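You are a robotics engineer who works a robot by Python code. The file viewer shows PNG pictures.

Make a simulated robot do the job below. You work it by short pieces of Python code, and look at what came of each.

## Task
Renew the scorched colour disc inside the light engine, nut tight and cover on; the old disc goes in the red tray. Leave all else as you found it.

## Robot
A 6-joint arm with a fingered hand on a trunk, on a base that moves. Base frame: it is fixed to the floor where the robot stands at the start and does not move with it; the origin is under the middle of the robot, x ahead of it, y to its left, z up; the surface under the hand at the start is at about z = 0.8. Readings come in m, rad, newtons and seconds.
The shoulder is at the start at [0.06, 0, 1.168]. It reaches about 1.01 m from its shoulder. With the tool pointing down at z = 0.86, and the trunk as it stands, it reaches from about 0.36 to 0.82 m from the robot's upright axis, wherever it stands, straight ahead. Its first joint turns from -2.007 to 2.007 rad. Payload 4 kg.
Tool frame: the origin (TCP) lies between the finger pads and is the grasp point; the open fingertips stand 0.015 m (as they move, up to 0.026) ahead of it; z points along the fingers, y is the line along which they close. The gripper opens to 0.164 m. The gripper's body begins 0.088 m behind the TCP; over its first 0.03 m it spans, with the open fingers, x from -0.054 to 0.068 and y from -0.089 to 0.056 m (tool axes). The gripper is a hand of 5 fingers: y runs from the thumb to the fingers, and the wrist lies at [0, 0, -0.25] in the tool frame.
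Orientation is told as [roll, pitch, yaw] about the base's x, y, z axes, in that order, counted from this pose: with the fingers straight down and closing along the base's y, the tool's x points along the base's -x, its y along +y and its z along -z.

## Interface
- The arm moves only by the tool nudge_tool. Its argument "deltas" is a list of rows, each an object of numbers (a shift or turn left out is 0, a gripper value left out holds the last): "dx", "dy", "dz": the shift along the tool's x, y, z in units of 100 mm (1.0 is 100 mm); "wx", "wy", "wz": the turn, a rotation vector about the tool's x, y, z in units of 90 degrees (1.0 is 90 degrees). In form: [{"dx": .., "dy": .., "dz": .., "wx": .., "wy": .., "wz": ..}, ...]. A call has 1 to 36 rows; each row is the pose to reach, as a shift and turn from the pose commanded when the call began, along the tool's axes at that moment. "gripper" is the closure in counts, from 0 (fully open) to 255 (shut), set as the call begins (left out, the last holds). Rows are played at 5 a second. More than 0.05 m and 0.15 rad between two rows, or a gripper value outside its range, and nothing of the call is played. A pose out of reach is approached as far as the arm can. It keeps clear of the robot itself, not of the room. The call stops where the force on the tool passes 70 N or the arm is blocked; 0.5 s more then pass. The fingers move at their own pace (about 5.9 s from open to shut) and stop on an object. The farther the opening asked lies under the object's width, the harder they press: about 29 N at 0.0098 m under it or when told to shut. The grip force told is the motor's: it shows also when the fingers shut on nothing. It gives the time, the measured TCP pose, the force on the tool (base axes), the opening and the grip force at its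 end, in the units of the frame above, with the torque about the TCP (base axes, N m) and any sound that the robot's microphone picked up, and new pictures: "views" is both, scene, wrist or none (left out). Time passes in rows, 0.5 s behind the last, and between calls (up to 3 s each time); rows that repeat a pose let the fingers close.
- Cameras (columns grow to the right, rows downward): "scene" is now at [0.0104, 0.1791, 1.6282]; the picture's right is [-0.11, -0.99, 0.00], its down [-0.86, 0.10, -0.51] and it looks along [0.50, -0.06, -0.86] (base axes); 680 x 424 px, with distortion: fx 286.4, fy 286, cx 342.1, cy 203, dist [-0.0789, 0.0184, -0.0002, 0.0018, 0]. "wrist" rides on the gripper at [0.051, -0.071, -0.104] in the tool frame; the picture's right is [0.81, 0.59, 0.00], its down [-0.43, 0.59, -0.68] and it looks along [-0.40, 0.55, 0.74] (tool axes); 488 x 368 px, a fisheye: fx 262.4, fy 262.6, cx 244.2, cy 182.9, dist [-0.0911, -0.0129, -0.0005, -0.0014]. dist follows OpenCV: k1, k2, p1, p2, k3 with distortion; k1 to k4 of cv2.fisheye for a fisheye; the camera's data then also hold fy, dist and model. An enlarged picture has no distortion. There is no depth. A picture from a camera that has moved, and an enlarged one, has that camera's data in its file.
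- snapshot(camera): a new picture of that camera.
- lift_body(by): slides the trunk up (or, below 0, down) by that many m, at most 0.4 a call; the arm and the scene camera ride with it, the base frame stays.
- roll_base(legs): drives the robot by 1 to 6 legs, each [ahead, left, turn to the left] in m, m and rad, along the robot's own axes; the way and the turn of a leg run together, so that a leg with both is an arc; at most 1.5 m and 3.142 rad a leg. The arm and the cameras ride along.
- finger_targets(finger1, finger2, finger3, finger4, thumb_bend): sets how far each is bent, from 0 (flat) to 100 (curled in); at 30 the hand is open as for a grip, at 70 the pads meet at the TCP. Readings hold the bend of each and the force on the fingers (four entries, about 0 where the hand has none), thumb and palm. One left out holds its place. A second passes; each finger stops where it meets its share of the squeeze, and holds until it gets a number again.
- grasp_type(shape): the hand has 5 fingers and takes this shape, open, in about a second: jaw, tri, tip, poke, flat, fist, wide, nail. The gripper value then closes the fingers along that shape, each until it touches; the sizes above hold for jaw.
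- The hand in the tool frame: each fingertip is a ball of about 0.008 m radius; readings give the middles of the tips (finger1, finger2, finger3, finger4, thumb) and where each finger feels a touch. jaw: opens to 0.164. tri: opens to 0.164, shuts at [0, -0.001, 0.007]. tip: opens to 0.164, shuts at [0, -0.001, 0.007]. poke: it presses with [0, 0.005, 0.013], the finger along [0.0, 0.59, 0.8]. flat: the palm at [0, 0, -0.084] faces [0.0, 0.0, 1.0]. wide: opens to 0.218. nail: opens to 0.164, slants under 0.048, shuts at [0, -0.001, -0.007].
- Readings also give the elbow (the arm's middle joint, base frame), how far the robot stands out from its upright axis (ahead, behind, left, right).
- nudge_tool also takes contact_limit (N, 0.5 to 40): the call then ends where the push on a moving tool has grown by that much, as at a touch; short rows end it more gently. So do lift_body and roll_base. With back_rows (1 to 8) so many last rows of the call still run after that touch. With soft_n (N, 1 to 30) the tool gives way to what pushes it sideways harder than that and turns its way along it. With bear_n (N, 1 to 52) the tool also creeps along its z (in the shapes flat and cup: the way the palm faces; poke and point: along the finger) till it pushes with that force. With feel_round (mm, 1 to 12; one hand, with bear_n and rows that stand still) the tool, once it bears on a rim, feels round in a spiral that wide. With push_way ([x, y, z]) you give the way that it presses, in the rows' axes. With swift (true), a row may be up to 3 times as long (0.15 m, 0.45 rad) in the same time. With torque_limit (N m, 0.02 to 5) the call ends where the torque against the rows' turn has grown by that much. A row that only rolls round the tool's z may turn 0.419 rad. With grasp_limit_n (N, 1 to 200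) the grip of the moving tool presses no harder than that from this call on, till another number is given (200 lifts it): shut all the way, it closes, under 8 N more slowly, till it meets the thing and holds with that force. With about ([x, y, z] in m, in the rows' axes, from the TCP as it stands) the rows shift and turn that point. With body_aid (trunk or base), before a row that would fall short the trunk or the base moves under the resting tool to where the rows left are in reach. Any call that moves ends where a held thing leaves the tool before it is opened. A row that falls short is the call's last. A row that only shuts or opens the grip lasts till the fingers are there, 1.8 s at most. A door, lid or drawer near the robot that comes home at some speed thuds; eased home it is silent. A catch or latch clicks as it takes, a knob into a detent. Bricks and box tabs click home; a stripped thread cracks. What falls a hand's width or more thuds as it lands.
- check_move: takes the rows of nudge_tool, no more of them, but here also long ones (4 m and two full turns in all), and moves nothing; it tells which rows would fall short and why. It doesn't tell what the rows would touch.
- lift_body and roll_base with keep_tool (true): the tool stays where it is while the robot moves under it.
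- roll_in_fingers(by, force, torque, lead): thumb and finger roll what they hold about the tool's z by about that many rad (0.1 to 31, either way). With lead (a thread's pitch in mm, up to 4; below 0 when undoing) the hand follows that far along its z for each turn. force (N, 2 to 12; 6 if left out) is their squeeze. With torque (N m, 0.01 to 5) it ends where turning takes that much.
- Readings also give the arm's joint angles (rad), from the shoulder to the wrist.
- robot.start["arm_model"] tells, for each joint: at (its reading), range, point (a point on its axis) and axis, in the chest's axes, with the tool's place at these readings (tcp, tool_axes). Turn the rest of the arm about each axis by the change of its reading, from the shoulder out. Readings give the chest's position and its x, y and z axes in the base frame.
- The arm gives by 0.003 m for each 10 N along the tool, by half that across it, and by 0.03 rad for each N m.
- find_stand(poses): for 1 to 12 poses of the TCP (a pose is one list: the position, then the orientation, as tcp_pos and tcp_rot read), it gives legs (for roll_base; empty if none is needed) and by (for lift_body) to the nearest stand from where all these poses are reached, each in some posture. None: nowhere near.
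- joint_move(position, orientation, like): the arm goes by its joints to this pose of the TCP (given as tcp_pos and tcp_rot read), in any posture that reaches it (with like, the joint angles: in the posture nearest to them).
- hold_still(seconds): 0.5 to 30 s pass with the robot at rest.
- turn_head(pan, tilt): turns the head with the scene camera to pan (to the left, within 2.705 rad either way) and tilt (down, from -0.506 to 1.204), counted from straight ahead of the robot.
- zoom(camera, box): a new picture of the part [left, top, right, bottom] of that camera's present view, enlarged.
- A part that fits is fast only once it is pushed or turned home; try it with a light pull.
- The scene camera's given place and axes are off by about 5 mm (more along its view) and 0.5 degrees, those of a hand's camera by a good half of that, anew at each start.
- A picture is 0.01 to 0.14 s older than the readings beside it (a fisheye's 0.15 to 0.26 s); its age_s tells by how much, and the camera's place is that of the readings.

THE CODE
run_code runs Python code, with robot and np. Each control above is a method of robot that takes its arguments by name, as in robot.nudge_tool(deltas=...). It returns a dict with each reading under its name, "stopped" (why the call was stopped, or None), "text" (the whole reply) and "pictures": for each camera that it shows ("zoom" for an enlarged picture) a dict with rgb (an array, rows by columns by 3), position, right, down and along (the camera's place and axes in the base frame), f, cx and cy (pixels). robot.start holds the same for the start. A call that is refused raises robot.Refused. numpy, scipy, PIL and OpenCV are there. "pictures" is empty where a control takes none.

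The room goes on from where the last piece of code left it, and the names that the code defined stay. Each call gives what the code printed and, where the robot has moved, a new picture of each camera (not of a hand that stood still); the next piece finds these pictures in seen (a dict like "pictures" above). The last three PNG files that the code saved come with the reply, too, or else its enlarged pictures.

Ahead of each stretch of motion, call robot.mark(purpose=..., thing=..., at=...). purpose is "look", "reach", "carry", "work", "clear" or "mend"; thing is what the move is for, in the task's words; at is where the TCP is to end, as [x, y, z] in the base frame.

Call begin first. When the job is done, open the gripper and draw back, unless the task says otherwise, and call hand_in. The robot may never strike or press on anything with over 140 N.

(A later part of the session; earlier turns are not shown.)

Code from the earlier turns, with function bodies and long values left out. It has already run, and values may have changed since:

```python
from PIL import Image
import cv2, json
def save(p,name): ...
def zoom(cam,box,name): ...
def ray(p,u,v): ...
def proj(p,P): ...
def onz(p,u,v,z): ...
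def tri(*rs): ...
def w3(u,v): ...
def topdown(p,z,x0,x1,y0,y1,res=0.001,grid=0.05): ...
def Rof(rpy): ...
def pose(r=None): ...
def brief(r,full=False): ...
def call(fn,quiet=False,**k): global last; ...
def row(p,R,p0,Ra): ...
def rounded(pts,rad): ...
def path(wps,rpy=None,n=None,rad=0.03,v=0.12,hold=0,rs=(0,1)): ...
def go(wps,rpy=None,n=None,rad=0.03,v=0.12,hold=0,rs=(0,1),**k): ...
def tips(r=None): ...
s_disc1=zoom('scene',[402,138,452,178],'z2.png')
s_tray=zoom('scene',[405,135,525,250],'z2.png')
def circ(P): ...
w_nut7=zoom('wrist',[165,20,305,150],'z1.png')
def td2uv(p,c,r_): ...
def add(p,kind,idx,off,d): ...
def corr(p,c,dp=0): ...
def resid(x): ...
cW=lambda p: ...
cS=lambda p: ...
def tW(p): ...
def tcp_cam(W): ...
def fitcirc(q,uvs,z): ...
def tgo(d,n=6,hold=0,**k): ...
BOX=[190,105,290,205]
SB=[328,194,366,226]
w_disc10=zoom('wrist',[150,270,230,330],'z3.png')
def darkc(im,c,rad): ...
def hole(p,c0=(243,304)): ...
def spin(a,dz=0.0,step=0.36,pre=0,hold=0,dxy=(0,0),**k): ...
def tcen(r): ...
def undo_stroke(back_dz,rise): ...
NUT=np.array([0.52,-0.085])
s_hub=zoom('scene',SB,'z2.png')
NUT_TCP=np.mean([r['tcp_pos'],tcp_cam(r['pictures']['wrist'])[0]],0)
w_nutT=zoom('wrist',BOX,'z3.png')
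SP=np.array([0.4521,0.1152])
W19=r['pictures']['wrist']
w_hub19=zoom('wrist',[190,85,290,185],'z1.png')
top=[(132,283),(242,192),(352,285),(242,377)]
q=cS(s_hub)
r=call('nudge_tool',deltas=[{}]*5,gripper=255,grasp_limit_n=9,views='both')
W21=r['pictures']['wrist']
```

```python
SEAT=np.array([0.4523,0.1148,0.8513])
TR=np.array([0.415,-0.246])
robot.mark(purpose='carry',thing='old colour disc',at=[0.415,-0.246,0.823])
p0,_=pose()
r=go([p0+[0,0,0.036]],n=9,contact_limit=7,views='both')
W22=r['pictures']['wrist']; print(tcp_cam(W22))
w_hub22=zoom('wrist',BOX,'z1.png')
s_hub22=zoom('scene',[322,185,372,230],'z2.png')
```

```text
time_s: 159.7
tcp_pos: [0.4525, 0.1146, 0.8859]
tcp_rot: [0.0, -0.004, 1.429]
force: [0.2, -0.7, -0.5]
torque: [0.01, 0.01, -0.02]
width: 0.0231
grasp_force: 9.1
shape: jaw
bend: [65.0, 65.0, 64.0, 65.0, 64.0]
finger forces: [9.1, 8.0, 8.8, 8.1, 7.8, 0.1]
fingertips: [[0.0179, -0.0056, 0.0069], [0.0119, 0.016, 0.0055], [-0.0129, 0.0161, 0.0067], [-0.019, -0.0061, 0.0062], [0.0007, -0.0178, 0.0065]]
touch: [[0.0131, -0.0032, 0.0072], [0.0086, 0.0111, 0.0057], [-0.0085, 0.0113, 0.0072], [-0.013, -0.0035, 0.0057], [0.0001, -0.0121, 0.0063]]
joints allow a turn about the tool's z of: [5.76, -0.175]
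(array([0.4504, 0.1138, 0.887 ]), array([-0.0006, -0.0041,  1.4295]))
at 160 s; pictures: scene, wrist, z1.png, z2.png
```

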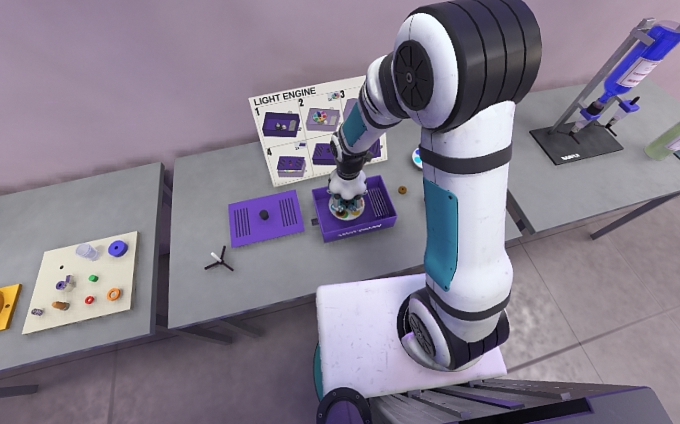

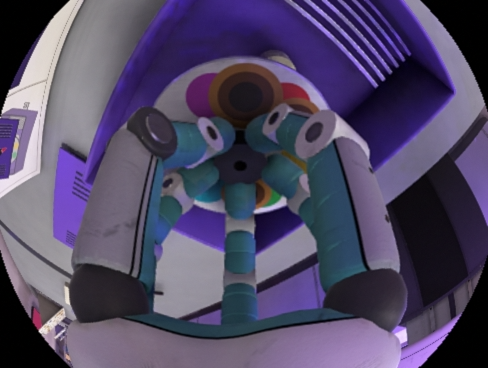

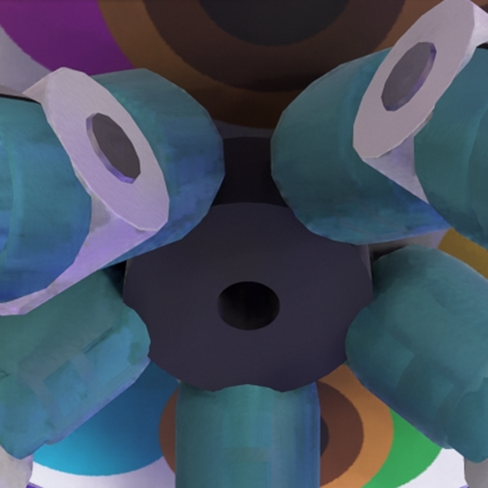

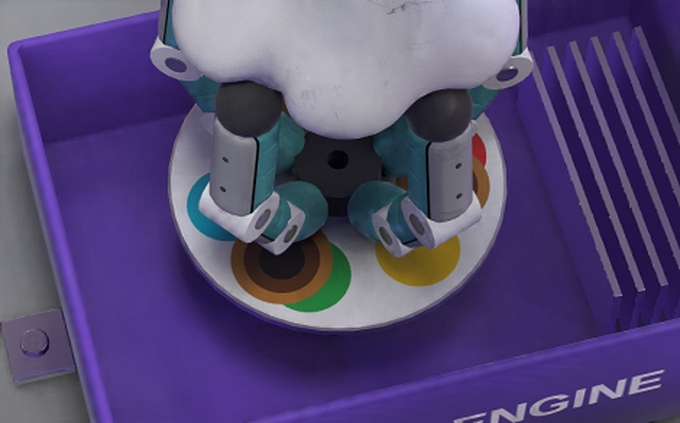

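```python
w_ref22=zoom('wrist',[300,10,460,140],'z3.png')
p0,_=pose()
r=go([[p0[0],p0[1],0.92],[TR[0],TR[1],0.92],[TR[0],TR[1],0.84]],rpy=[0,0,0.55],n=20,rad=0.03,quiet=True)
print(r['tcp_pos'],r['force'],r['stopped'])
if not r['stopped']:
    r=go([[TR[0],TR[1],0.815]],n=10,contact_limit=3,views='both')
s_sp=zoom('scene',[322,185,372,230],'z1.png')
s_=zoom('scene',[405,135,525,250],'z2.png')
```

```text
[0.4167, -0.2464, 0.8436] [0.7, -0.5, -0.1] None
time_s: 166.9
tcp_pos: [0.4151, -0.2451, 0.8215]
tcp_rot: [-0.002, 0.001, 0.555]
force: [0.3, -0.8, 1.2]
torque: [0.02, -0.01, -0.04]
width: 0.0237
grasp_force: 8.9
shape: jaw
bend: [65.0, 65.0, 65.0, 65.0, 64.0]
finger forces: [8.5, 8.1, 10.3, 8.4, 8.5, 0.1]
fingertips: [[0.0174, -0.0062, 0.0062], [0.0119, 0.0157, 0.0044], [-0.0119, 0.0162, 0.006], [-0.019, -0.0061, 0.0062], [0.0007, -0.0178, 0.0065]]
touch: [[0.0136, -0.0029, 0.0065], [0.009, 0.0113, 0.0041], [-0.0093, 0.0106, 0.0053], [-0.0131, -0.0041, 0.0063], [-0.0002, -0.0126, 0.0061]]
joints allow a turn about the tool's z of: [5.76, -0.175]
stopped in row 8: the force on the tool changed by as much as was asked; the commanded pose now lies on the row's line, as far along as the tool got
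at 167 s; pictures: scene, wrist, z3.png, z1.png, z2.png
```

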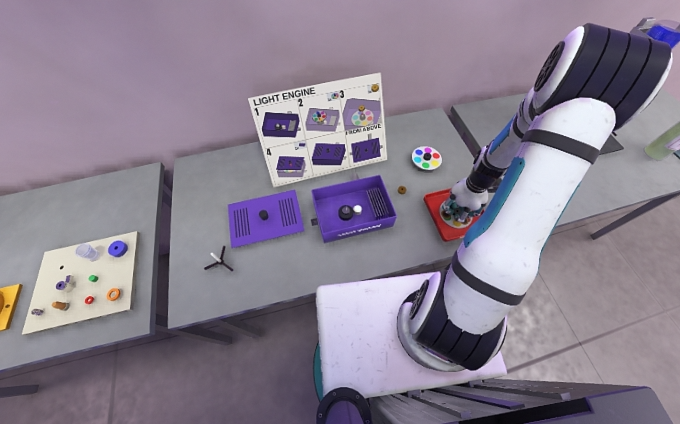

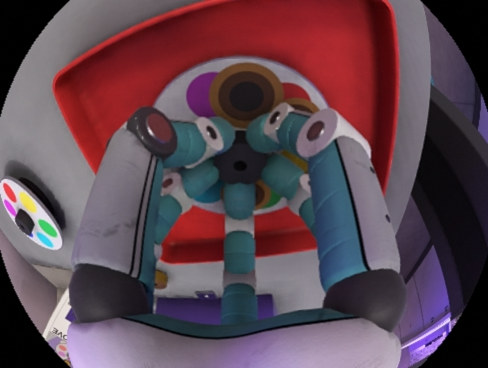

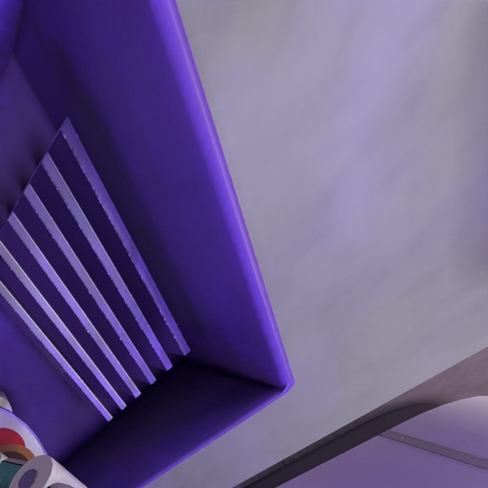

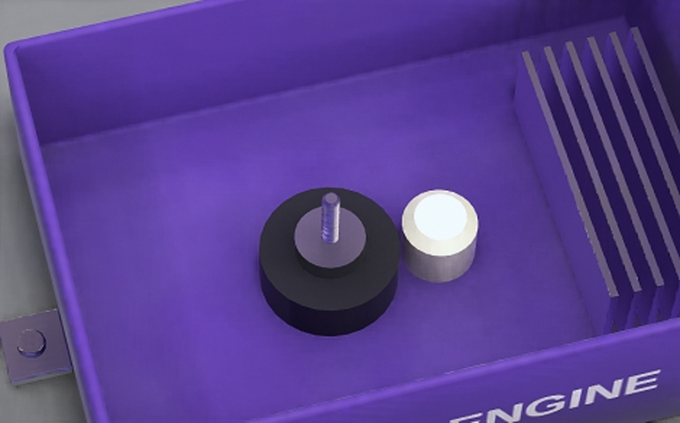

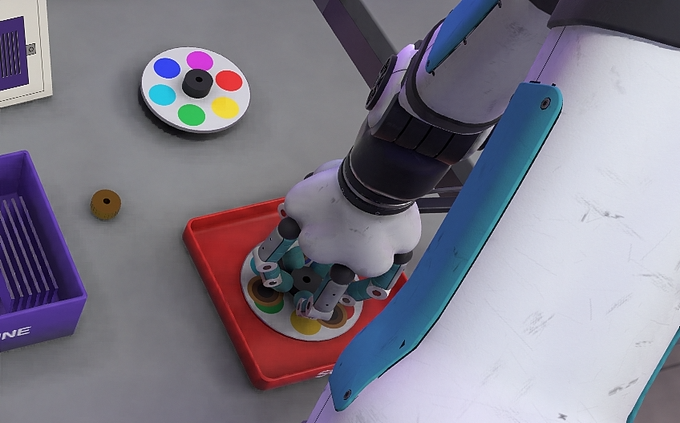

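```python
robot.mark(purpose='clear',thing='old colour disc',at=[0.415,-0.246,0.88])
r=call('nudge_tool',deltas=[{}]*2,gripper=190,quiet=True)
ND=np.array([0.6367,-0.1993])
robot.mark(purpose='reach',thing='new colour disc',at=[0.637,-0.199,0.841])
r=go([[TR[0],TR[1],0.89],[ND[0],ND[1],0.89],[ND[0],ND[1],0.864]],rpy=[0,0,0.14],n=15,rad=0.035,views='both')
W23=r['pictures']['wrist']; print(tcp_cam(W23))
w_hub23=zoom('wrist',[190,85,290,185],'z1.png')
w_d23=zoom('wrist',[155,35,330,195],'z2.png')
s_=zoom('scene',[395,125,515,240],'z3.png')
```

```text
time_s: 171.9
tcp_pos: [0.6373, -0.1999, 0.866]
tcp_rot: [-0.003, 0.002, 0.14]
force: [-0.3, 0.0, 0.0]
torque: [0.03, 0.04, 0.01]
width: 0.0433
grasp_force: 0.1
shape: jaw
bend: [60.0, 60.0, 60.0, 60.0, 59.0]
finger forces: [0.1, 0.0, 0.0, 0.1, 0.1, 0.0]
fingertips: [[0.0287, -0.0087, 0.006], [0.0168, 0.0233, 0.0075], [-0.0182, 0.0226, 0.0054], [-0.0285, -0.0094, 0.0058], [-0.0002, -0.0295, 0.0066]]
joints allow a turn about the tool's z of: [5.061, -0.873]
(array([ 0.6361, -0.1993,  0.8653]), array([-0.0001,  0.0007,  0.14  ]))
at 172 s; pictures: scene, wrist, z1.png, z2.png, z3.png
```

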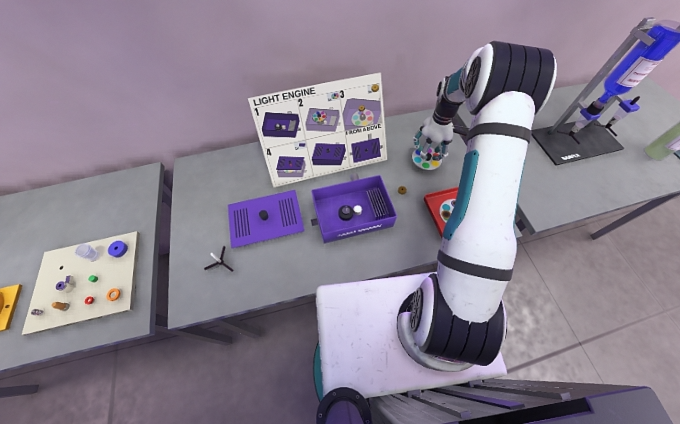

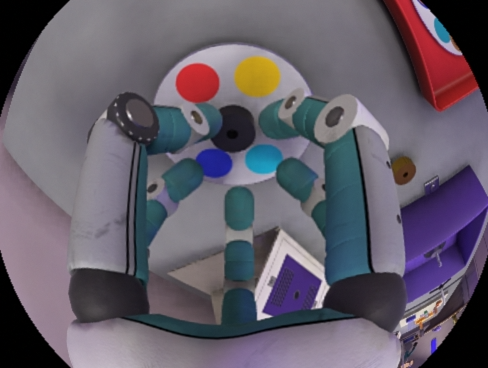

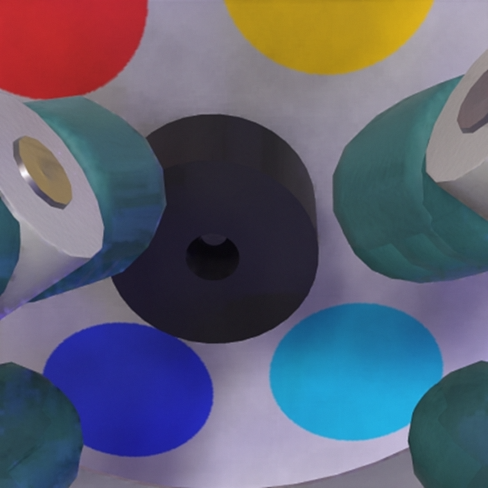

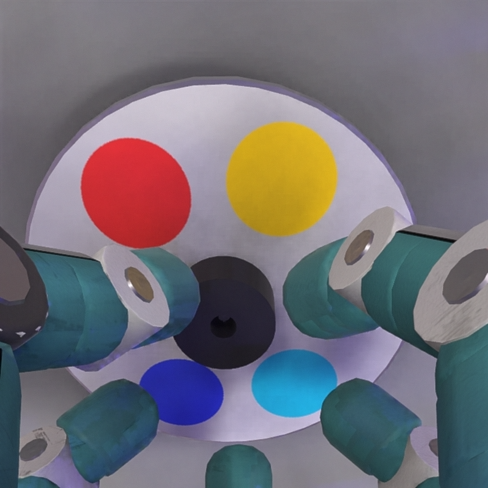

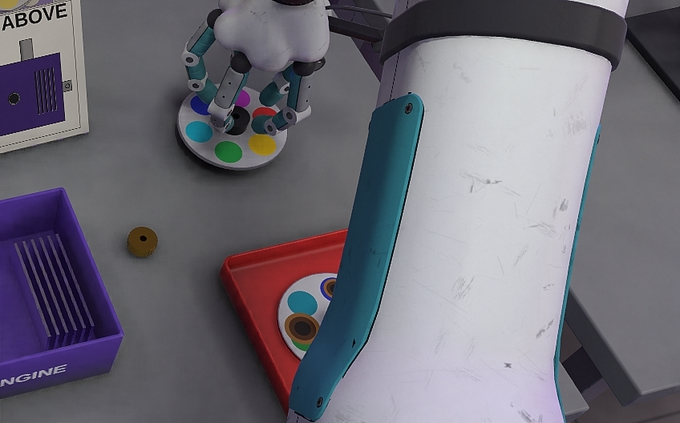

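```python
q=tW(w_hub23)
top=[(110,268),(214,160),(318,254),(214,343)]
dots=[(136,193),(282,179),(295,383),(181,392)]
print('old dots',fitcirc(cW(w_nut7),[(284,170),(329,381),(222,405),(137,330)],0.8355))
print('old rim',fitcirc(cS(s_hub),[(103,205),(329,17),(556,210),(329,412)],0.8355))
print('old dots s',fitcirc(cS(s_hub),[(222.5,116),(182,242),(438,302),(364,82)],0.8355))
for z in (0.025,0.027,0.029,0.031): print(z,onz(q,212.5,257,z),fitcirc(q,top,z),fitcirc(tW(w_d23),dots,z+0.0125))
print(tri(ray(cS(s_disc1),348,186),ray(cW(w_disc10),242,272),ray(cW(w_hub23),212.5,257)))
print(tri(ray(cW(w_disc10),242,272),ray(cW(w_hub23),212.5,257)))
```

```text
old dots (array([0.4515, 0.1167]), np.float64(0.03619435506363272), np.float64(7.618406834188811e-05))
old rim (array([0.4514, 0.116 ]), np.float64(0.05398916194159907), np.float64(8.488650604432615e-05))
old dots s (array([0.4516, 0.1161]), np.float64(0.0360659395994909), np.float64(5.030340857681687e-05))
0.025 [-0.0003 -0.006   0.025 ] (array([-0.0002, -0.0059]), np.float64(0.01316459985128097), np.float64(6.852477781304072e-05)) (array([-0.    , -0.0063]), np.float64(0.03448041021478707), np.float64(9.532127339618085e-05))
0.027 [-0.0011 -0.005   0.027 ] (array([-0.001, -0.005]), np.float64(0.013372070110437227), np.float64(6.960470835192221e-05)) (array([-0.0008, -0.0054]), np.float64(0.03497508670299075), np.float64(9.668880912099753e-05))
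0.029 [-0.0019 -0.004   0.029 ] (array([-0.0019, -0.004 ]), np.float64(0.013579540369593525), np.float64(7.068463889079529e-05)) (array([-0.0015, -0.0045]), np.float64(0.03546976319119444), np.float64(9.805634484579859e-05))
0.031 [-0.0027 -0.0031  0.031 ] (array([-0.0027, -0.003 ]), np.float64(0.013787010628749803), np.float64(7.176456942967439e-05)) (array([-0.0023, -0.0036]), np.float64(0.035964439679398136), np.float64(9.94238805706101e-05))
(array([ 0.6387, -0.2019,  0.8364]), [np.float64(0.0016800540832222926), np.float64(0.0019263342777892701), np.float64(0.0010110831623520232)])
(array([ 0.6392, -0.2029,  0.8373]), [np.float64(0.0011098219285765245), np.float64(0.001109821928576501)])
at 172 s; pictures: none, as the robot has not moved
```

```python
def tgo2(d,n=8,**k):
    rows=[]
    for i in range(1,n+1):
        t=i/n;u=t*t*(3-2*t); t2=min(1,t*2); u2=t2*t2*(3-2*t2); rows.append(dict(dx=float(d[0]*u2*10),dy=float(d[1]*u2*10),dz=float(d[2]*u*10)))
    return call('nudge_tool',deltas=rows,**k)
r=tgo2([-0.0022,-0.0036,0.0275],n=11,gripper=197,contact_limit=3,views='both')
print(tcp_cam(r['pictures']['wrist']))
w_hub24=zoom('wrist',BOX,'z1.png')
```

```text
time_s: 174.9
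tcp_pos: [0.6386, -0.2031, 0.8388]
tcp_rot: [-0.003, 0.001, 0.14]
force: [-0.5, -1.1, 1.4]
torque: [-0.02, -0.02, 0.02]
width: 0.0376
grasp_force: 0.2
shape: jaw
bend: [61.0, 61.0, 61.0, 61.0, 61.0]
finger forces: [0.1, 0.1, 0.0, 0.4, 0.8, 0.0]
fingertips: [[0.025, -0.0079, 0.0066], [0.0157, 0.0209, 0.0062], [-0.0149, 0.0216, 0.006], [-0.0251, -0.0083, 0.006], [0.0002, -0.0278, 0.0076]]
touch: [-, -, -, [-0.024, -0.0058, 0.0162], [0.0004, -0.0275, 0.0165]]
joints allow a turn about the tool's z of: [5.061, -0.873]
stopped in row 11: the force on the tool changed by as much as was asked; the commanded pose now lies on the row's line, as far along as the tool got
(array([ 0.6384, -0.2028,  0.8375]), array([-0.0027,  0.0002,  0.1404]))
at 175 s; pictures: scene, wrist, z1.png
```

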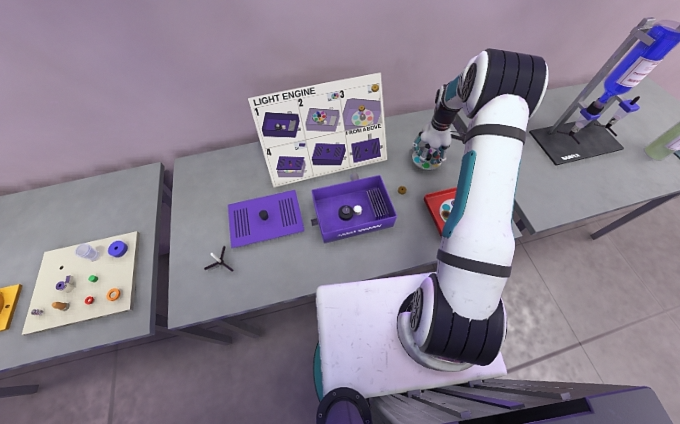

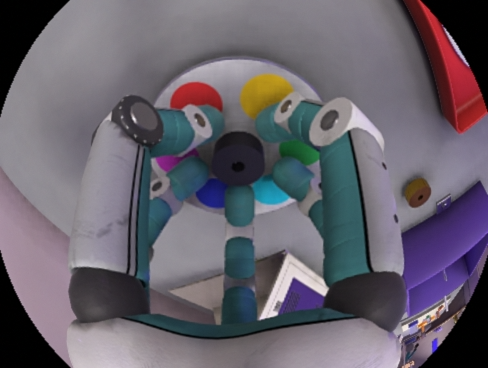

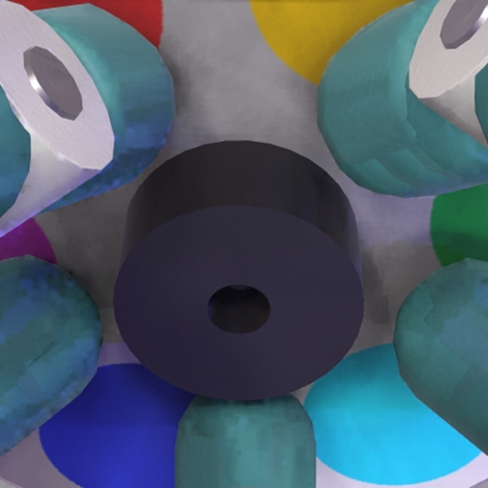

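```python
r=call('nudge_tool',deltas=[dict(dx=-0.012,dy=0.008,dz=-0.002)]*6,gripper=255,grasp_limit_n=10,views='wrist')
w_hub25=zoom('wrist',BOX,'z1.png')
robot.mark(purpose='carry',thing='new colour disc',at=[0.452,0.115,0.851])
p0,_=pose()
r=go([p0+[0,0,0.025]],n=7,contact_limit=7,views='both')
w_hub26=zoom('wrist',BOX,'z2.png'); print(hole(w_hub25),hole(w_hub26),hole(w_hub22))
s_=zoom('scene',[395,125,465,185],'z3.png')
```

```text
time_s: 176.2
tcp_pos: [0.6407, -0.2022, 0.8389]
tcp_rot: [-0.003, 0.001, 0.14]
force: [0.0, -0.7, 0.9]
mean force: [0.02, -0.2, 1.17]
torque: [0.02, 0.0, -0.03]
width: 0.0241
grasp_force: 9.9
shape: jaw
bend: [65.0, 65.0, 65.0, 65.0, 64.0]
finger forces: [7.5, 8.6, 8.5, 7.7, 9.3, 0.0]
fingertips: [[0.0182, -0.0062, 0.0065], [0.0125, 0.0159, 0.0064], [-0.0102, 0.0155, 0.0052], [-0.0178, -0.0059, 0.0055], [0.0, -0.0193, 0.0055]]
touch: [[0.013, -0.0047, 0.0055], [0.0088, 0.0117, 0.0058], [-0.0071, 0.0114, 0.0058], [-0.0124, -0.0038, 0.0063], [0.0007, -0.0139, 0.0077]]
joints allow a turn about the tool's z of: [5.061, -0.873]
time_s: 178.1
tcp_pos: [0.6412, -0.202, 0.8643]
tcp_rot: [-0.003, 0.001, 0.14]
force: [0.2, 0.4, -0.1]
torque: [0.01, 0.0, -0.01]
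width: 0.0236
grasp_force: 9.6
shape: jaw
bend: [65.0, 64.0, 65.0, 65.0, 64.0]
finger forces: [8.7, 9.5, 9.0, 8.4, 10.8, 0.0]
fingertips: [[0.018, -0.0062, 0.0061], [0.0125, 0.0159, 0.0064], [-0.0102, 0.0155, 0.0052], [-0.0178, -0.0059, 0.0055], [0.0, -0.0193, 0.0055]]
touch: [[0.0129, -0.0041, 0.0069], [0.0085, 0.012, 0.0067], [-0.007, 0.0128, 0.0065], [-0.0123, -0.0038, 0.0056], [0.001, -0.0135, 0.0064]]
joints allow a turn about the tool's z of: [5.061, -0.873]
(np.float64(249.0), np.float64(299.0)) (np.float64(251.0), np.float64(301.0)) (np.float64(248.0), np.float64(305.0))
at 178 s; pictures: scene, wrist, z1.png, z2.png, z3.png
```

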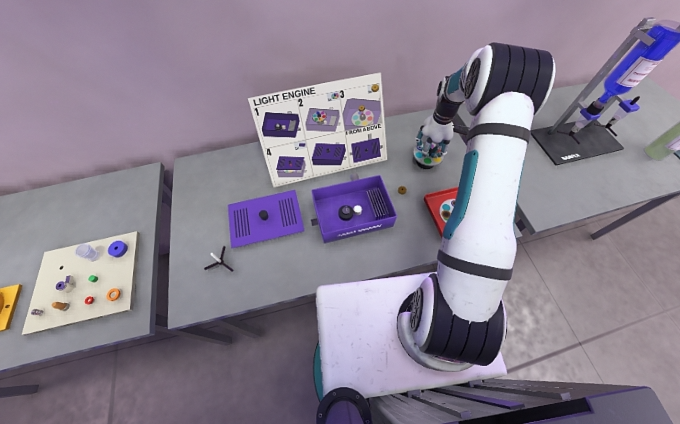

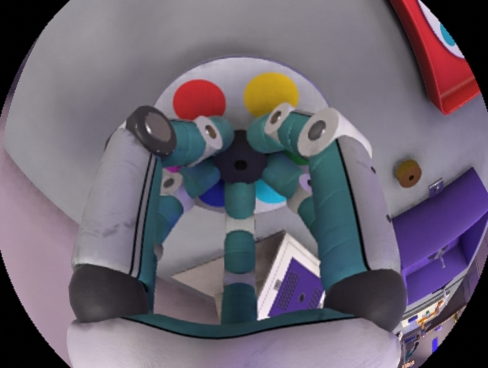

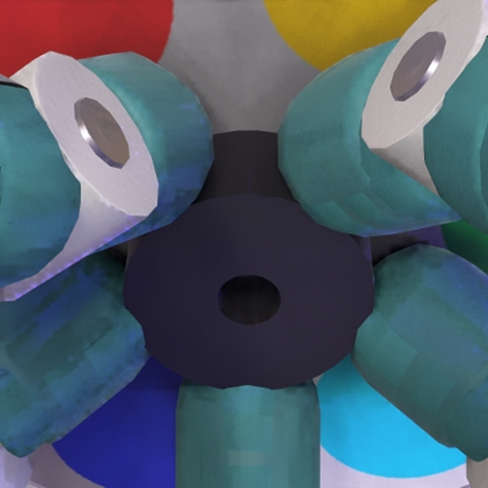

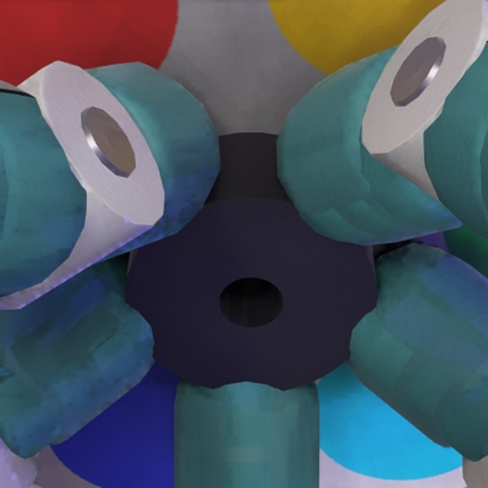

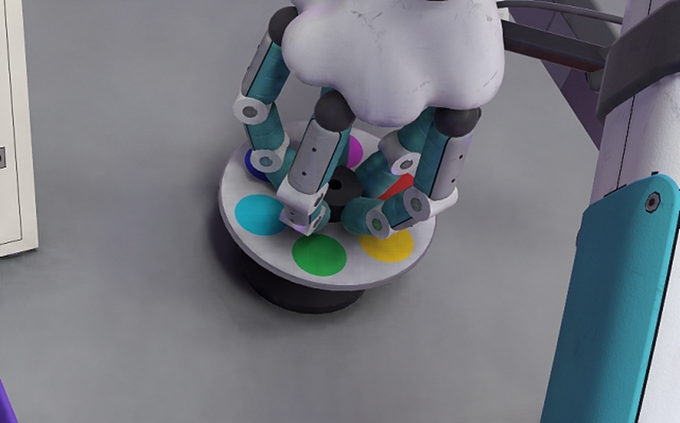

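```python
p0,_=pose()
r=go([[p0[0]-0.01,p0[1],0.895],[0.52,-0.08,0.922],[0.4524,0.1144,0.922],[0.4524,0.1144,0.886]],rpy=[0,0,0.14],n=19,rad=0.03,hold=2,views='both')
W27=r['pictures']['wrist']; print(tcp_cam(W27))
w_hub27=zoom('wrist',BOX,'z1.png'); print(hole(w_hub27))
s_hub27=zoom('scene',[322,185,372,230],'z2.png')
Image.fromarray((s_hub27['rgb']//2+s_hub22['rgb']//2)).resize((1360,846),Image.BICUBIC).save('z3.png')
```

```text
time_s: 183.0
tcp_pos: [0.453, 0.1148, 0.8864]
tcp_rot: [-0.001, -0.002, 0.139]
force: [0.4, 0.8, 0.2]
mean force: [-0.05, 0.11, -0.51]
torque: [0.04, -0.04, 0.0]
width: 0.0232
grasp_force: 10.2
shape: jaw
bend: [65.0, 65.0, 65.0, 65.0, 64.0]
finger forces: [8.3, 9.2, 9.9, 8.8, 10.5, 0.1]
fingertips: [[0.018, -0.0062, 0.0061], [0.0106, 0.0155, 0.0062], [-0.0102, 0.0155, 0.0052], [-0.0178, -0.0059, 0.0055], [0.0, -0.0192, 0.0065]]
touch: [[0.0135, -0.004, 0.0062], [0.0078, 0.0115, 0.006], [-0.0074, 0.0116, 0.0066], [-0.0122, -0.0041, 0.0064], [0.001, -0.0143, 0.0067]]
joints allow a turn about the tool's z of: [4.363, -1.571]
(array([0.451 , 0.1156, 0.8862]), array([ 0.0004, -0.0017,  0.1389]))
(np.float64(249.0), np.float64(301.0))
at 183 s; pictures: scene, wrist, z1.png, z2.png, z3.png
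```

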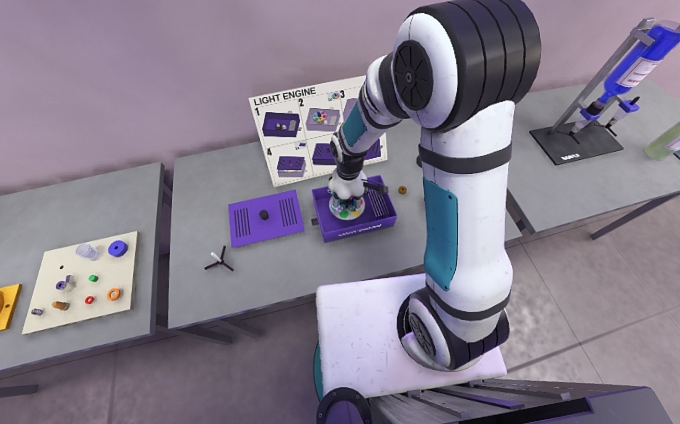

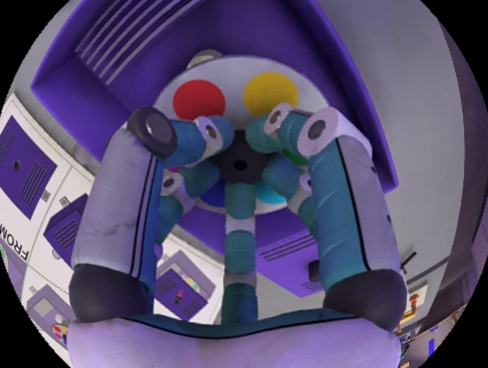

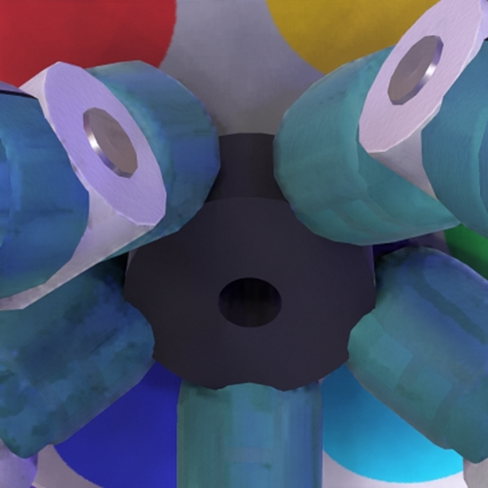

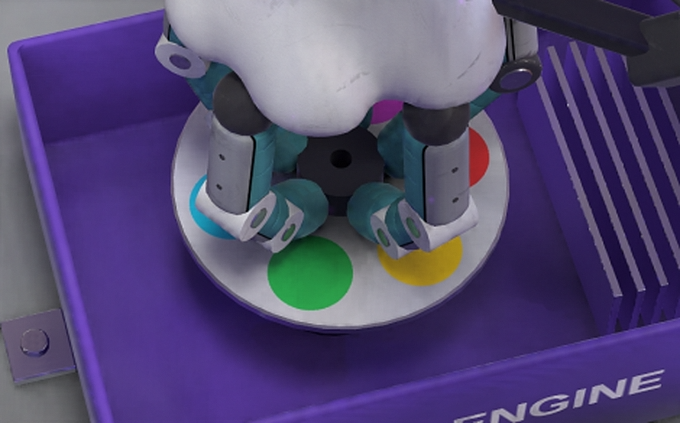

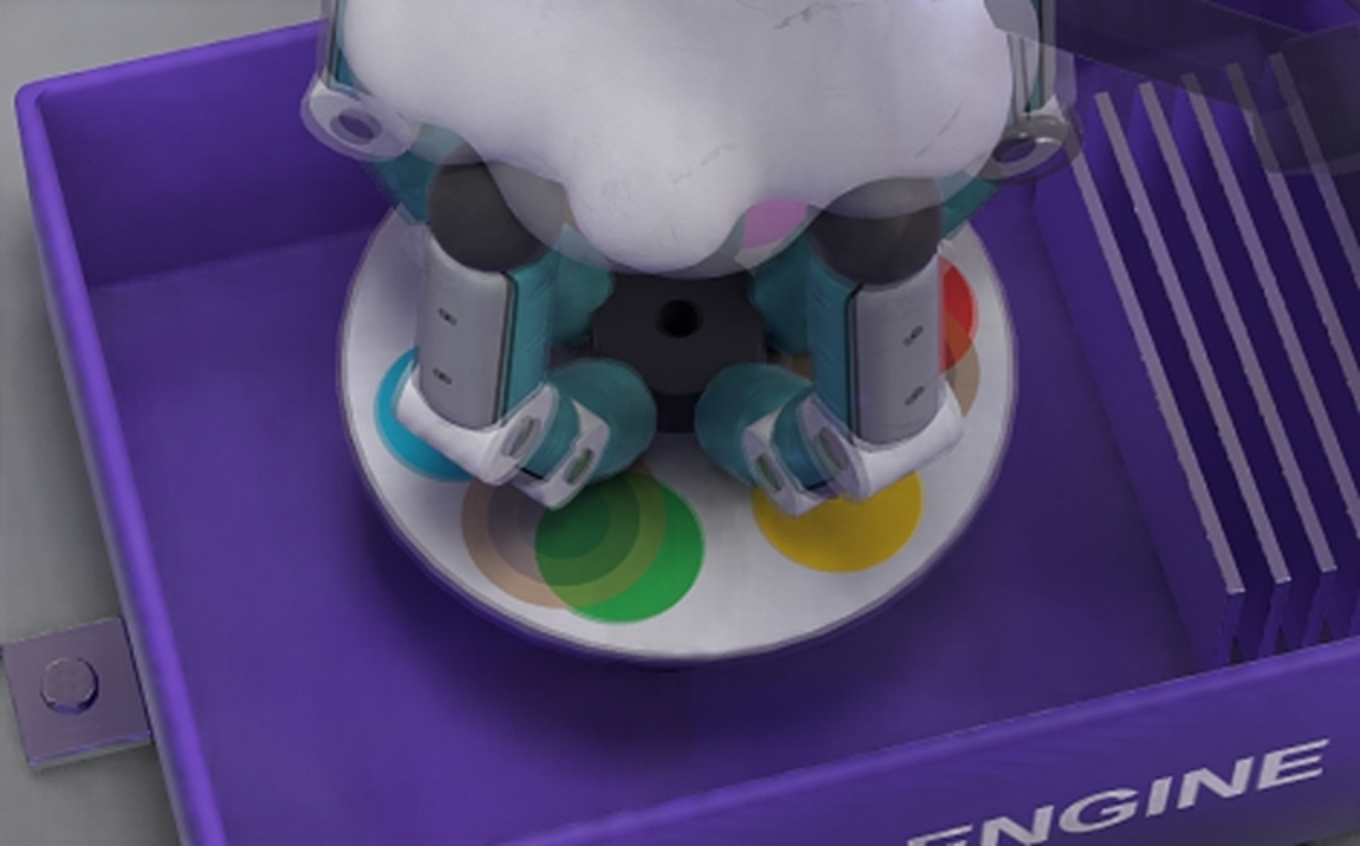

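```python
def shift(a,b,box):
    x0,y0,x1,y1=box
    A=cv2.cvtColor(a['rgb'][y0:y1,x0:x1],cv2.COLOR_RGB2GRAY).astype(np.float32);B=cv2.cvtColor(b['rgb'][y0:y1,x0:x1],cv2.COLOR_RGB2GRAY).astype(np.float32)
    M=np.eye(2,3,dtype=np.float32); _,M=cv2.findTransformECC(A,B,M,cv2.MOTION_TRANSLATION,(3,200,1e-6),None,5); return M[:,2]
sh=shift(s_sp,s_hub27,(0,280,140,420)); print(sh,shift(s_sp,s_hub27,(440,330,680,423)))
q=cS(s_sp); ax=onz(q,331,198,0.859); print(ax,onz(q,330,236,0.8315))
print(onz(q,341-sh[0],158-sh[1],0.8826)-ax, onz(q,338-sh[0],159-sh[1],0.883)-ax)
```

```text
[ 3.6669 -0.5378] [ 3.8349 -0.2743]
[0.4512 0.1162 0.859 ] [0.4523 0.1161 0.8315]
[ 0.0008 -0.0019  0.0236] [ 0.0003 -0.0008  0.024 ]
at 183 s; pictures: none, as the robot has not moved
```

```python
def bgo(ds,**k):
    p0,Ra=pose(); return call('nudge_tool',deltas=[row(p0+np.array(d),Ra,p0,Ra) for d in ds],**k)
c=np.array([-0.0005,0.0017])
zs=[0.001,0.003,0.005,0.007,0.009,0.012,0.016,0.020,0.024,0.028,0.031,0.033,0.035,0.037,0.039]
r=bgo([[*(c*min(1,(i+1)/2)),-z] for i,z in enumerate(zs)],contact_limit=5,views='both')
print(tcp_cam(r['pictures']['wrist']))
w_=zoom('wrist',BOX,'z1.png')
s_=zoom('scene',[322,185,372,230],'z2.png')
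```

```text
time_s: 186.6
tcp_pos: [0.452, 0.1156, 0.8508]
tcp_rot: [-0.001, -0.002, 0.139]
force: [0.5, -0.9, 0.2]
torque: [-0.04, 0.0, 0.02]
width: 0.0229
grasp_force: 10.4
shape: jaw
bend: [65.0, 65.0, 65.0, 65.0, 64.0]
finger forces: [8.3, 9.2, 9.7, 8.5, 10.9, 0.0]
fingertips: [[0.018, -0.0062, 0.0061], [0.0106, 0.0155, 0.0062], [-0.0102, 0.0155, 0.0052], [-0.0164, -0.0053, 0.0061], [0.0, -0.0192, 0.0065]]
touch: [[0.0131, -0.0051, 0.0065], [0.0077, 0.0126, 0.0068], [-0.0072, 0.0123, 0.0066], [-0.0118, -0.0054, 0.0064], [0.0004, -0.0141, 0.0077]]
joints allow a turn about the tool's z of: [4.363, -1.571]
stopped in row 15: the force on the tool changed by as much as was asked; the commanded pose now lies on the row's line, as far along as the tool got
(array([0.4513, 0.1167, 0.8508]), array([ 0.0003, -0.0024,  0.1393]))
at 187 s; pictures: scene, wrist, z1.png, z2.png
```

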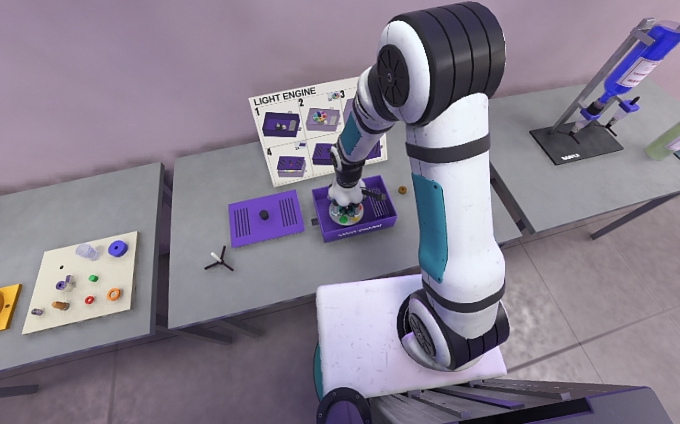

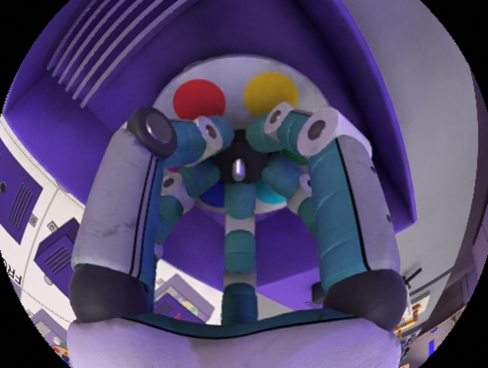

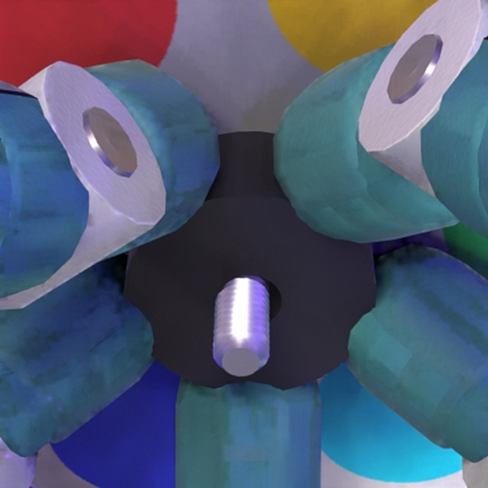

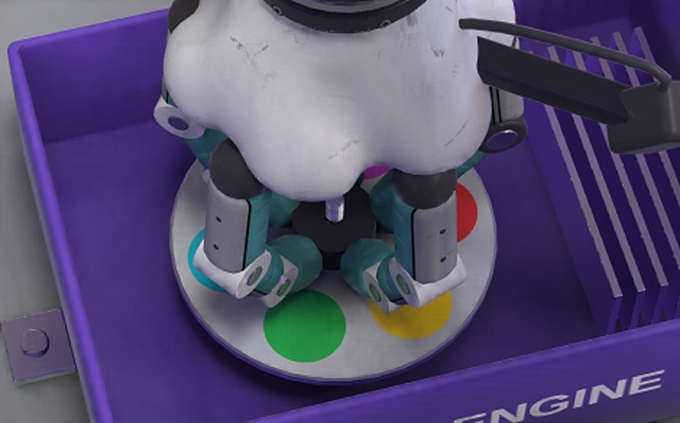

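```python
robot.mark(purpose='clear',thing='new colour disc',at=[0.452,0.116,0.905])
r=call('nudge_tool',deltas=[{}]*2,gripper=190,quiet=True)
robot.mark(purpose='reach',thing='nut',at=[0.52,-0.085,0.818])
p0,_=pose()
r=go([[p0[0],p0[1],0.915],[NUT_TCP[0],NUT_TCP[1],0.915],[NUT_TCP[0],NUT_TCP[1],0.838]],rpy=[0,0,0.97],n=18,rad=0.03,views='both')
W28=r['pictures']['wrist']; print(tcp_cam(W28))
w_nut28=zoom('wrist',[190,85,290,185],'z1.png')
s_new=zoom('scene',SB,'z2.png')
s_sp2=zoom('scene',[322,185,372,230],'z3.png')
```

```text
time_s: 192.5
tcp_pos: [0.5197, -0.0862, 0.838]
tcp_rot: [0.002, -0.003, 0.972]
force: [0.7, 0.5, -1.1]
torque: [0.0, 0.03, -0.02]
width: 0.0421
grasp_force: 0.0
shape: jaw
bend: [60.0, 60.0, 59.0, 60.0, 60.0]
finger forces: [0.0, 0.1, 0.1, 0.0, 0.1, 0.0]
fingertips: [[0.0284, -0.0093, 0.0066], [0.0169, 0.0244, 0.0072], [-0.0168, 0.0237, 0.0067], [-0.028, -0.0095, 0.0077], [-0.0002, -0.0296, 0.0061]]
joints allow a turn about the tool's z of: [5.76, -0.175]
(array([ 0.5184, -0.0857,  0.8365]), array([ 0.0024, -0.0039,  0.9704]))
at 192 s; pictures: scene, wrist, z1.png, z2.png, z3.png
```

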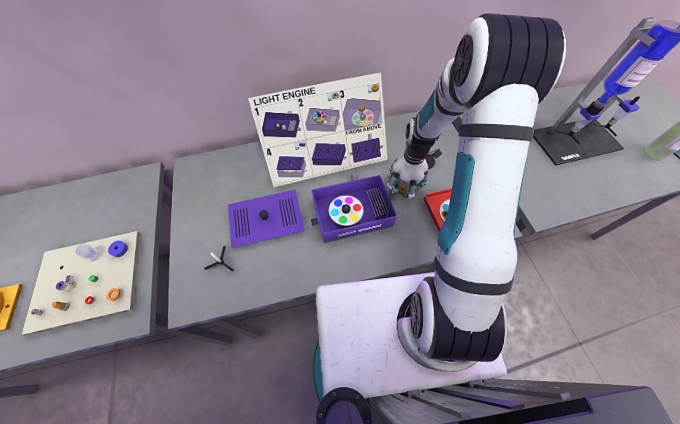

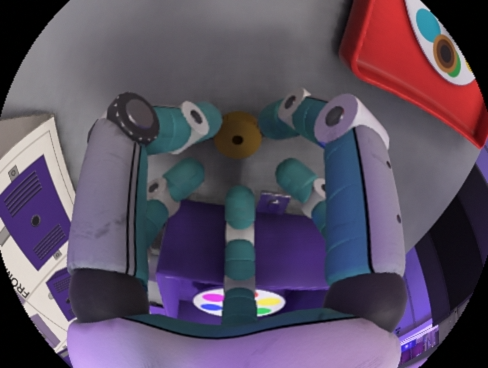

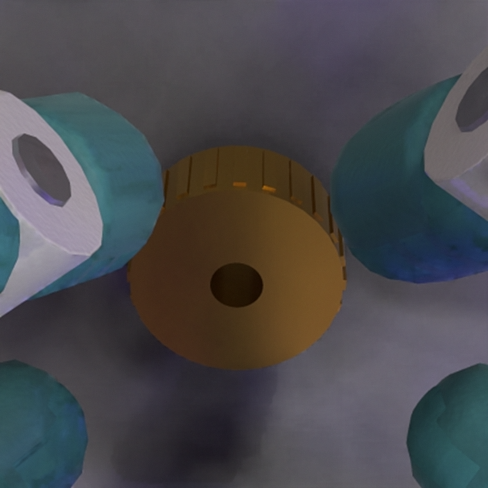

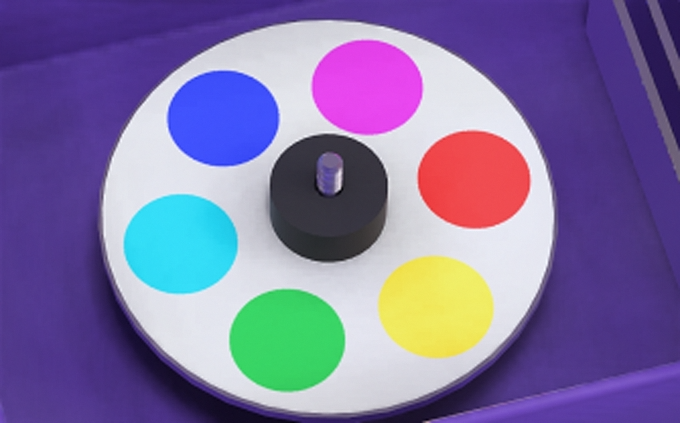

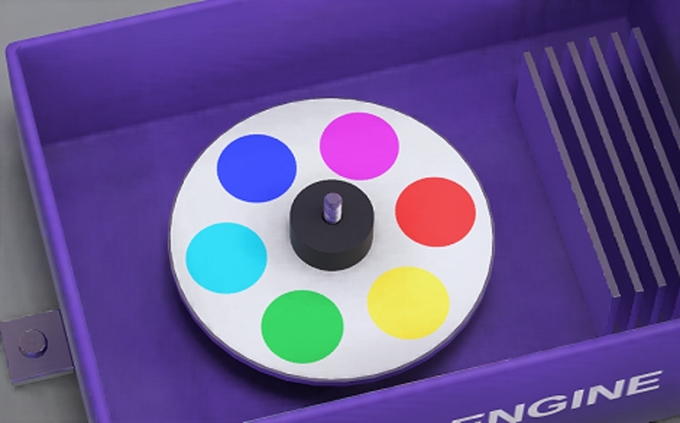

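```python
o=onz(tW(w_nut28),237,285,0.0218); print(o, fitcirc(tW(w_nut28),[(131,282),(237,187),(343,280),(237,369)],0.0218), fitcirc(tW(w_nutT),[(119,285),(240,190),(362,283),(240,380)],0.003))
r=tgo2([o[0],o[1],0.0203],n=8,gripper=197,contact_limit=3,views='wrist')
w_=zoom('wrist',BOX,'z1.png'); h=hole(w_); print(h)
if abs(h[0]-243)<14 and abs(h[1]-302)<16:
    r=call('nudge_tool',deltas=[{}]*5,gripper=255,grasp_limit_n=10,views='wrist')
    w_nut29=zoom('wrist',BOX,'z2.png'); print(hole(w_nut29),tcen(r))
```

```text
[ 0.001  -0.0025  0.0218] (array([ 0.0011, -0.0027]), np.float64(0.013205602127797918), np.float64(8.752141791854e-05)) (array([ 0.0007, -0.0008]), np.float64(0.013364304936359175), np.float64(3.203049459084558e-05))
time_s: 194.4
tcp_pos: [0.5204, -0.0869, 0.8166]
tcp_rot: [0.002, -0.005, 0.971]
force: [0.9, 0.8, 1.3]
torque: [0.0, -0.02, 0.0]
width: 0.0368
grasp_force: 0.1
shape: jaw
bend: [61.0, 61.0, 61.0, 61.0, 61.0]
finger forces: [0.1, 0.0, 0.0, 0.0, 0.0, 0.0]
fingertips: [[0.0258, -0.0082, 0.0068], [0.016, 0.0222, 0.0072], [-0.0161, 0.0224, 0.0065], [-0.0256, -0.0083, 0.0076], [0.0009, -0.0267, 0.007]]
joints allow a turn about the tool's z of: [5.76, -0.175]
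(np.float64(237.0), np.float64(310.0))
time_s: 196.4
tcp_pos: [0.5206, -0.0864, 0.8167]
tcp_rot: [0.002, -0.005, 0.971]
force: [0.1, -0.2, -0.4]
mean force: [-0.09, 0.23, 0.25]
torque: [-0.02, -0.01, -0.01]
width: 0.0208
grasp_force: 10.0
shape: jaw
bend: [65.0, 64.0, 65.0, 65.0, 65.0]
finger forces: [9.2, 9.5, 10.1, 10.2, 10.3, 0.1]
fingertips: [[0.0174, -0.0063, 0.0064], [0.012, 0.0163, 0.0068], [-0.0112, 0.0154, 0.0072], [-0.0181, -0.0055, 0.0067], [0.0004, -0.0183, 0.0064]]
touch: [[0.013, -0.0041, 0.0063], [0.0077, 0.0114, 0.0057], [-0.0078, 0.0106, 0.0066], [-0.0115, -0.0044, 0.0067], [-0.0018, -0.0122, 0.0063]]
joints allow a turn about the tool's z of: [5.76, -0.175]
(np.float64(250.0), np.float64(316.0)) [0.0006 0.0005]
at 196 s; pictures: scene, wrist, z1.png, z2.png
```

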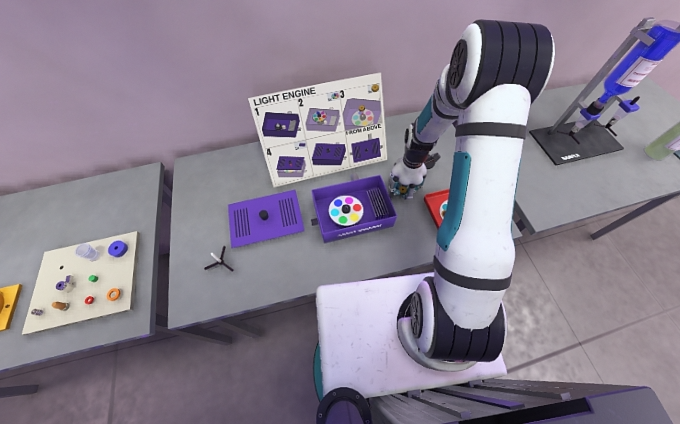

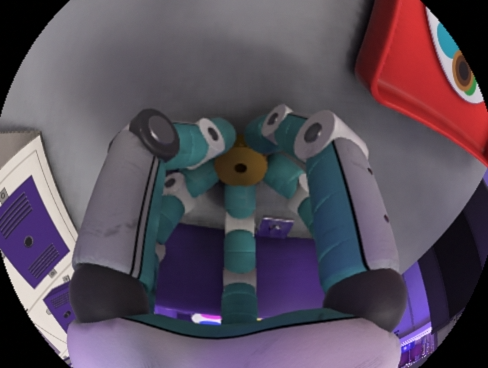

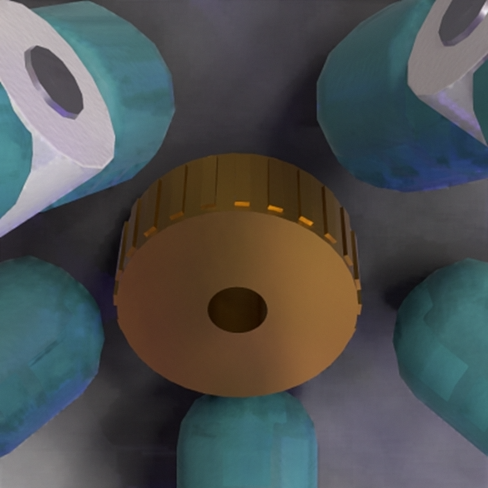

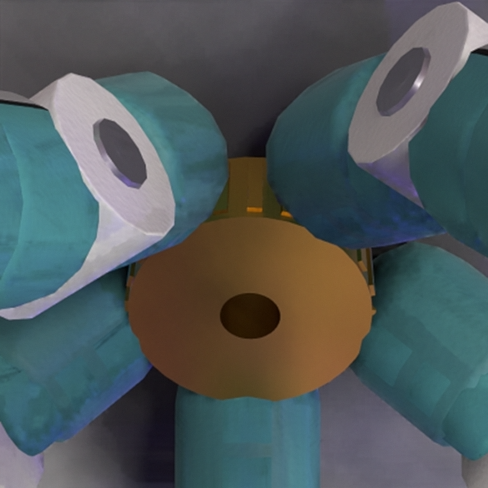

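```python
robot.mark(purpose='carry',thing='nut',at=[0.452,0.116,0.869])
p0,_=pose()
r=go([[p0[0],p0[1],0.912],[0.4525,0.1157,0.912],[0.4525,0.1157,0.883]],rpy=[0,0,1.43],n=17,rad=0.025,hold=1,views='both')
W30=r['pictures']['wrist']; print(tcp_cam(W30),tcen(r))
w_nut30=zoom('wrist',BOX,'z1.png'); print(hole(w_nut30))
s_n30=zoom('scene',[322,185,372,230],'z2.png')
w_nut30b=zoom('wrist',[203,125,277,199],'z3.png')
```

```text
time_s: 200.1
tcp_pos: [0.4538, 0.1154, 0.8817]
tcp_rot: [0.001, 0.004, 1.427]
force: [0.2, -0.6, -1.2]
torque: [-0.01, 0.0, 0.0]
width: 0.0203
grasp_force: 9.8
shape: jaw
bend: [65.0, 65.0, 65.0, 65.0, 65.0]
finger forces: [9.4, 9.3, 10.0, 10.8, 9.6, 0.0]
fingertips: [[0.0175, -0.0052, 0.0055], [0.0108, 0.0158, 0.0061], [-0.0112, 0.0154, 0.0072], [-0.0186, -0.0062, 0.0076], [-0.0003, -0.0175, 0.0073]]
touch: [[0.0119, -0.004, 0.0061], [0.0082, 0.0121, 0.0057], [-0.0068, 0.011, 0.0062], [-0.0117, -0.0055, 0.0067], [-0.0009, -0.0133, 0.0075]]
joints allow a turn about the tool's z of: [5.585, -0.175]
(array([0.4516, 0.1159, 0.8822]), array([-0.001 ,  0.0023,  1.4268])) [0.0003 0.0004]
(np.float64(248.0), np.float64(315.0))
at 200 s; pictures: scene, wrist, z1.png, z2.png, z3.png
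```

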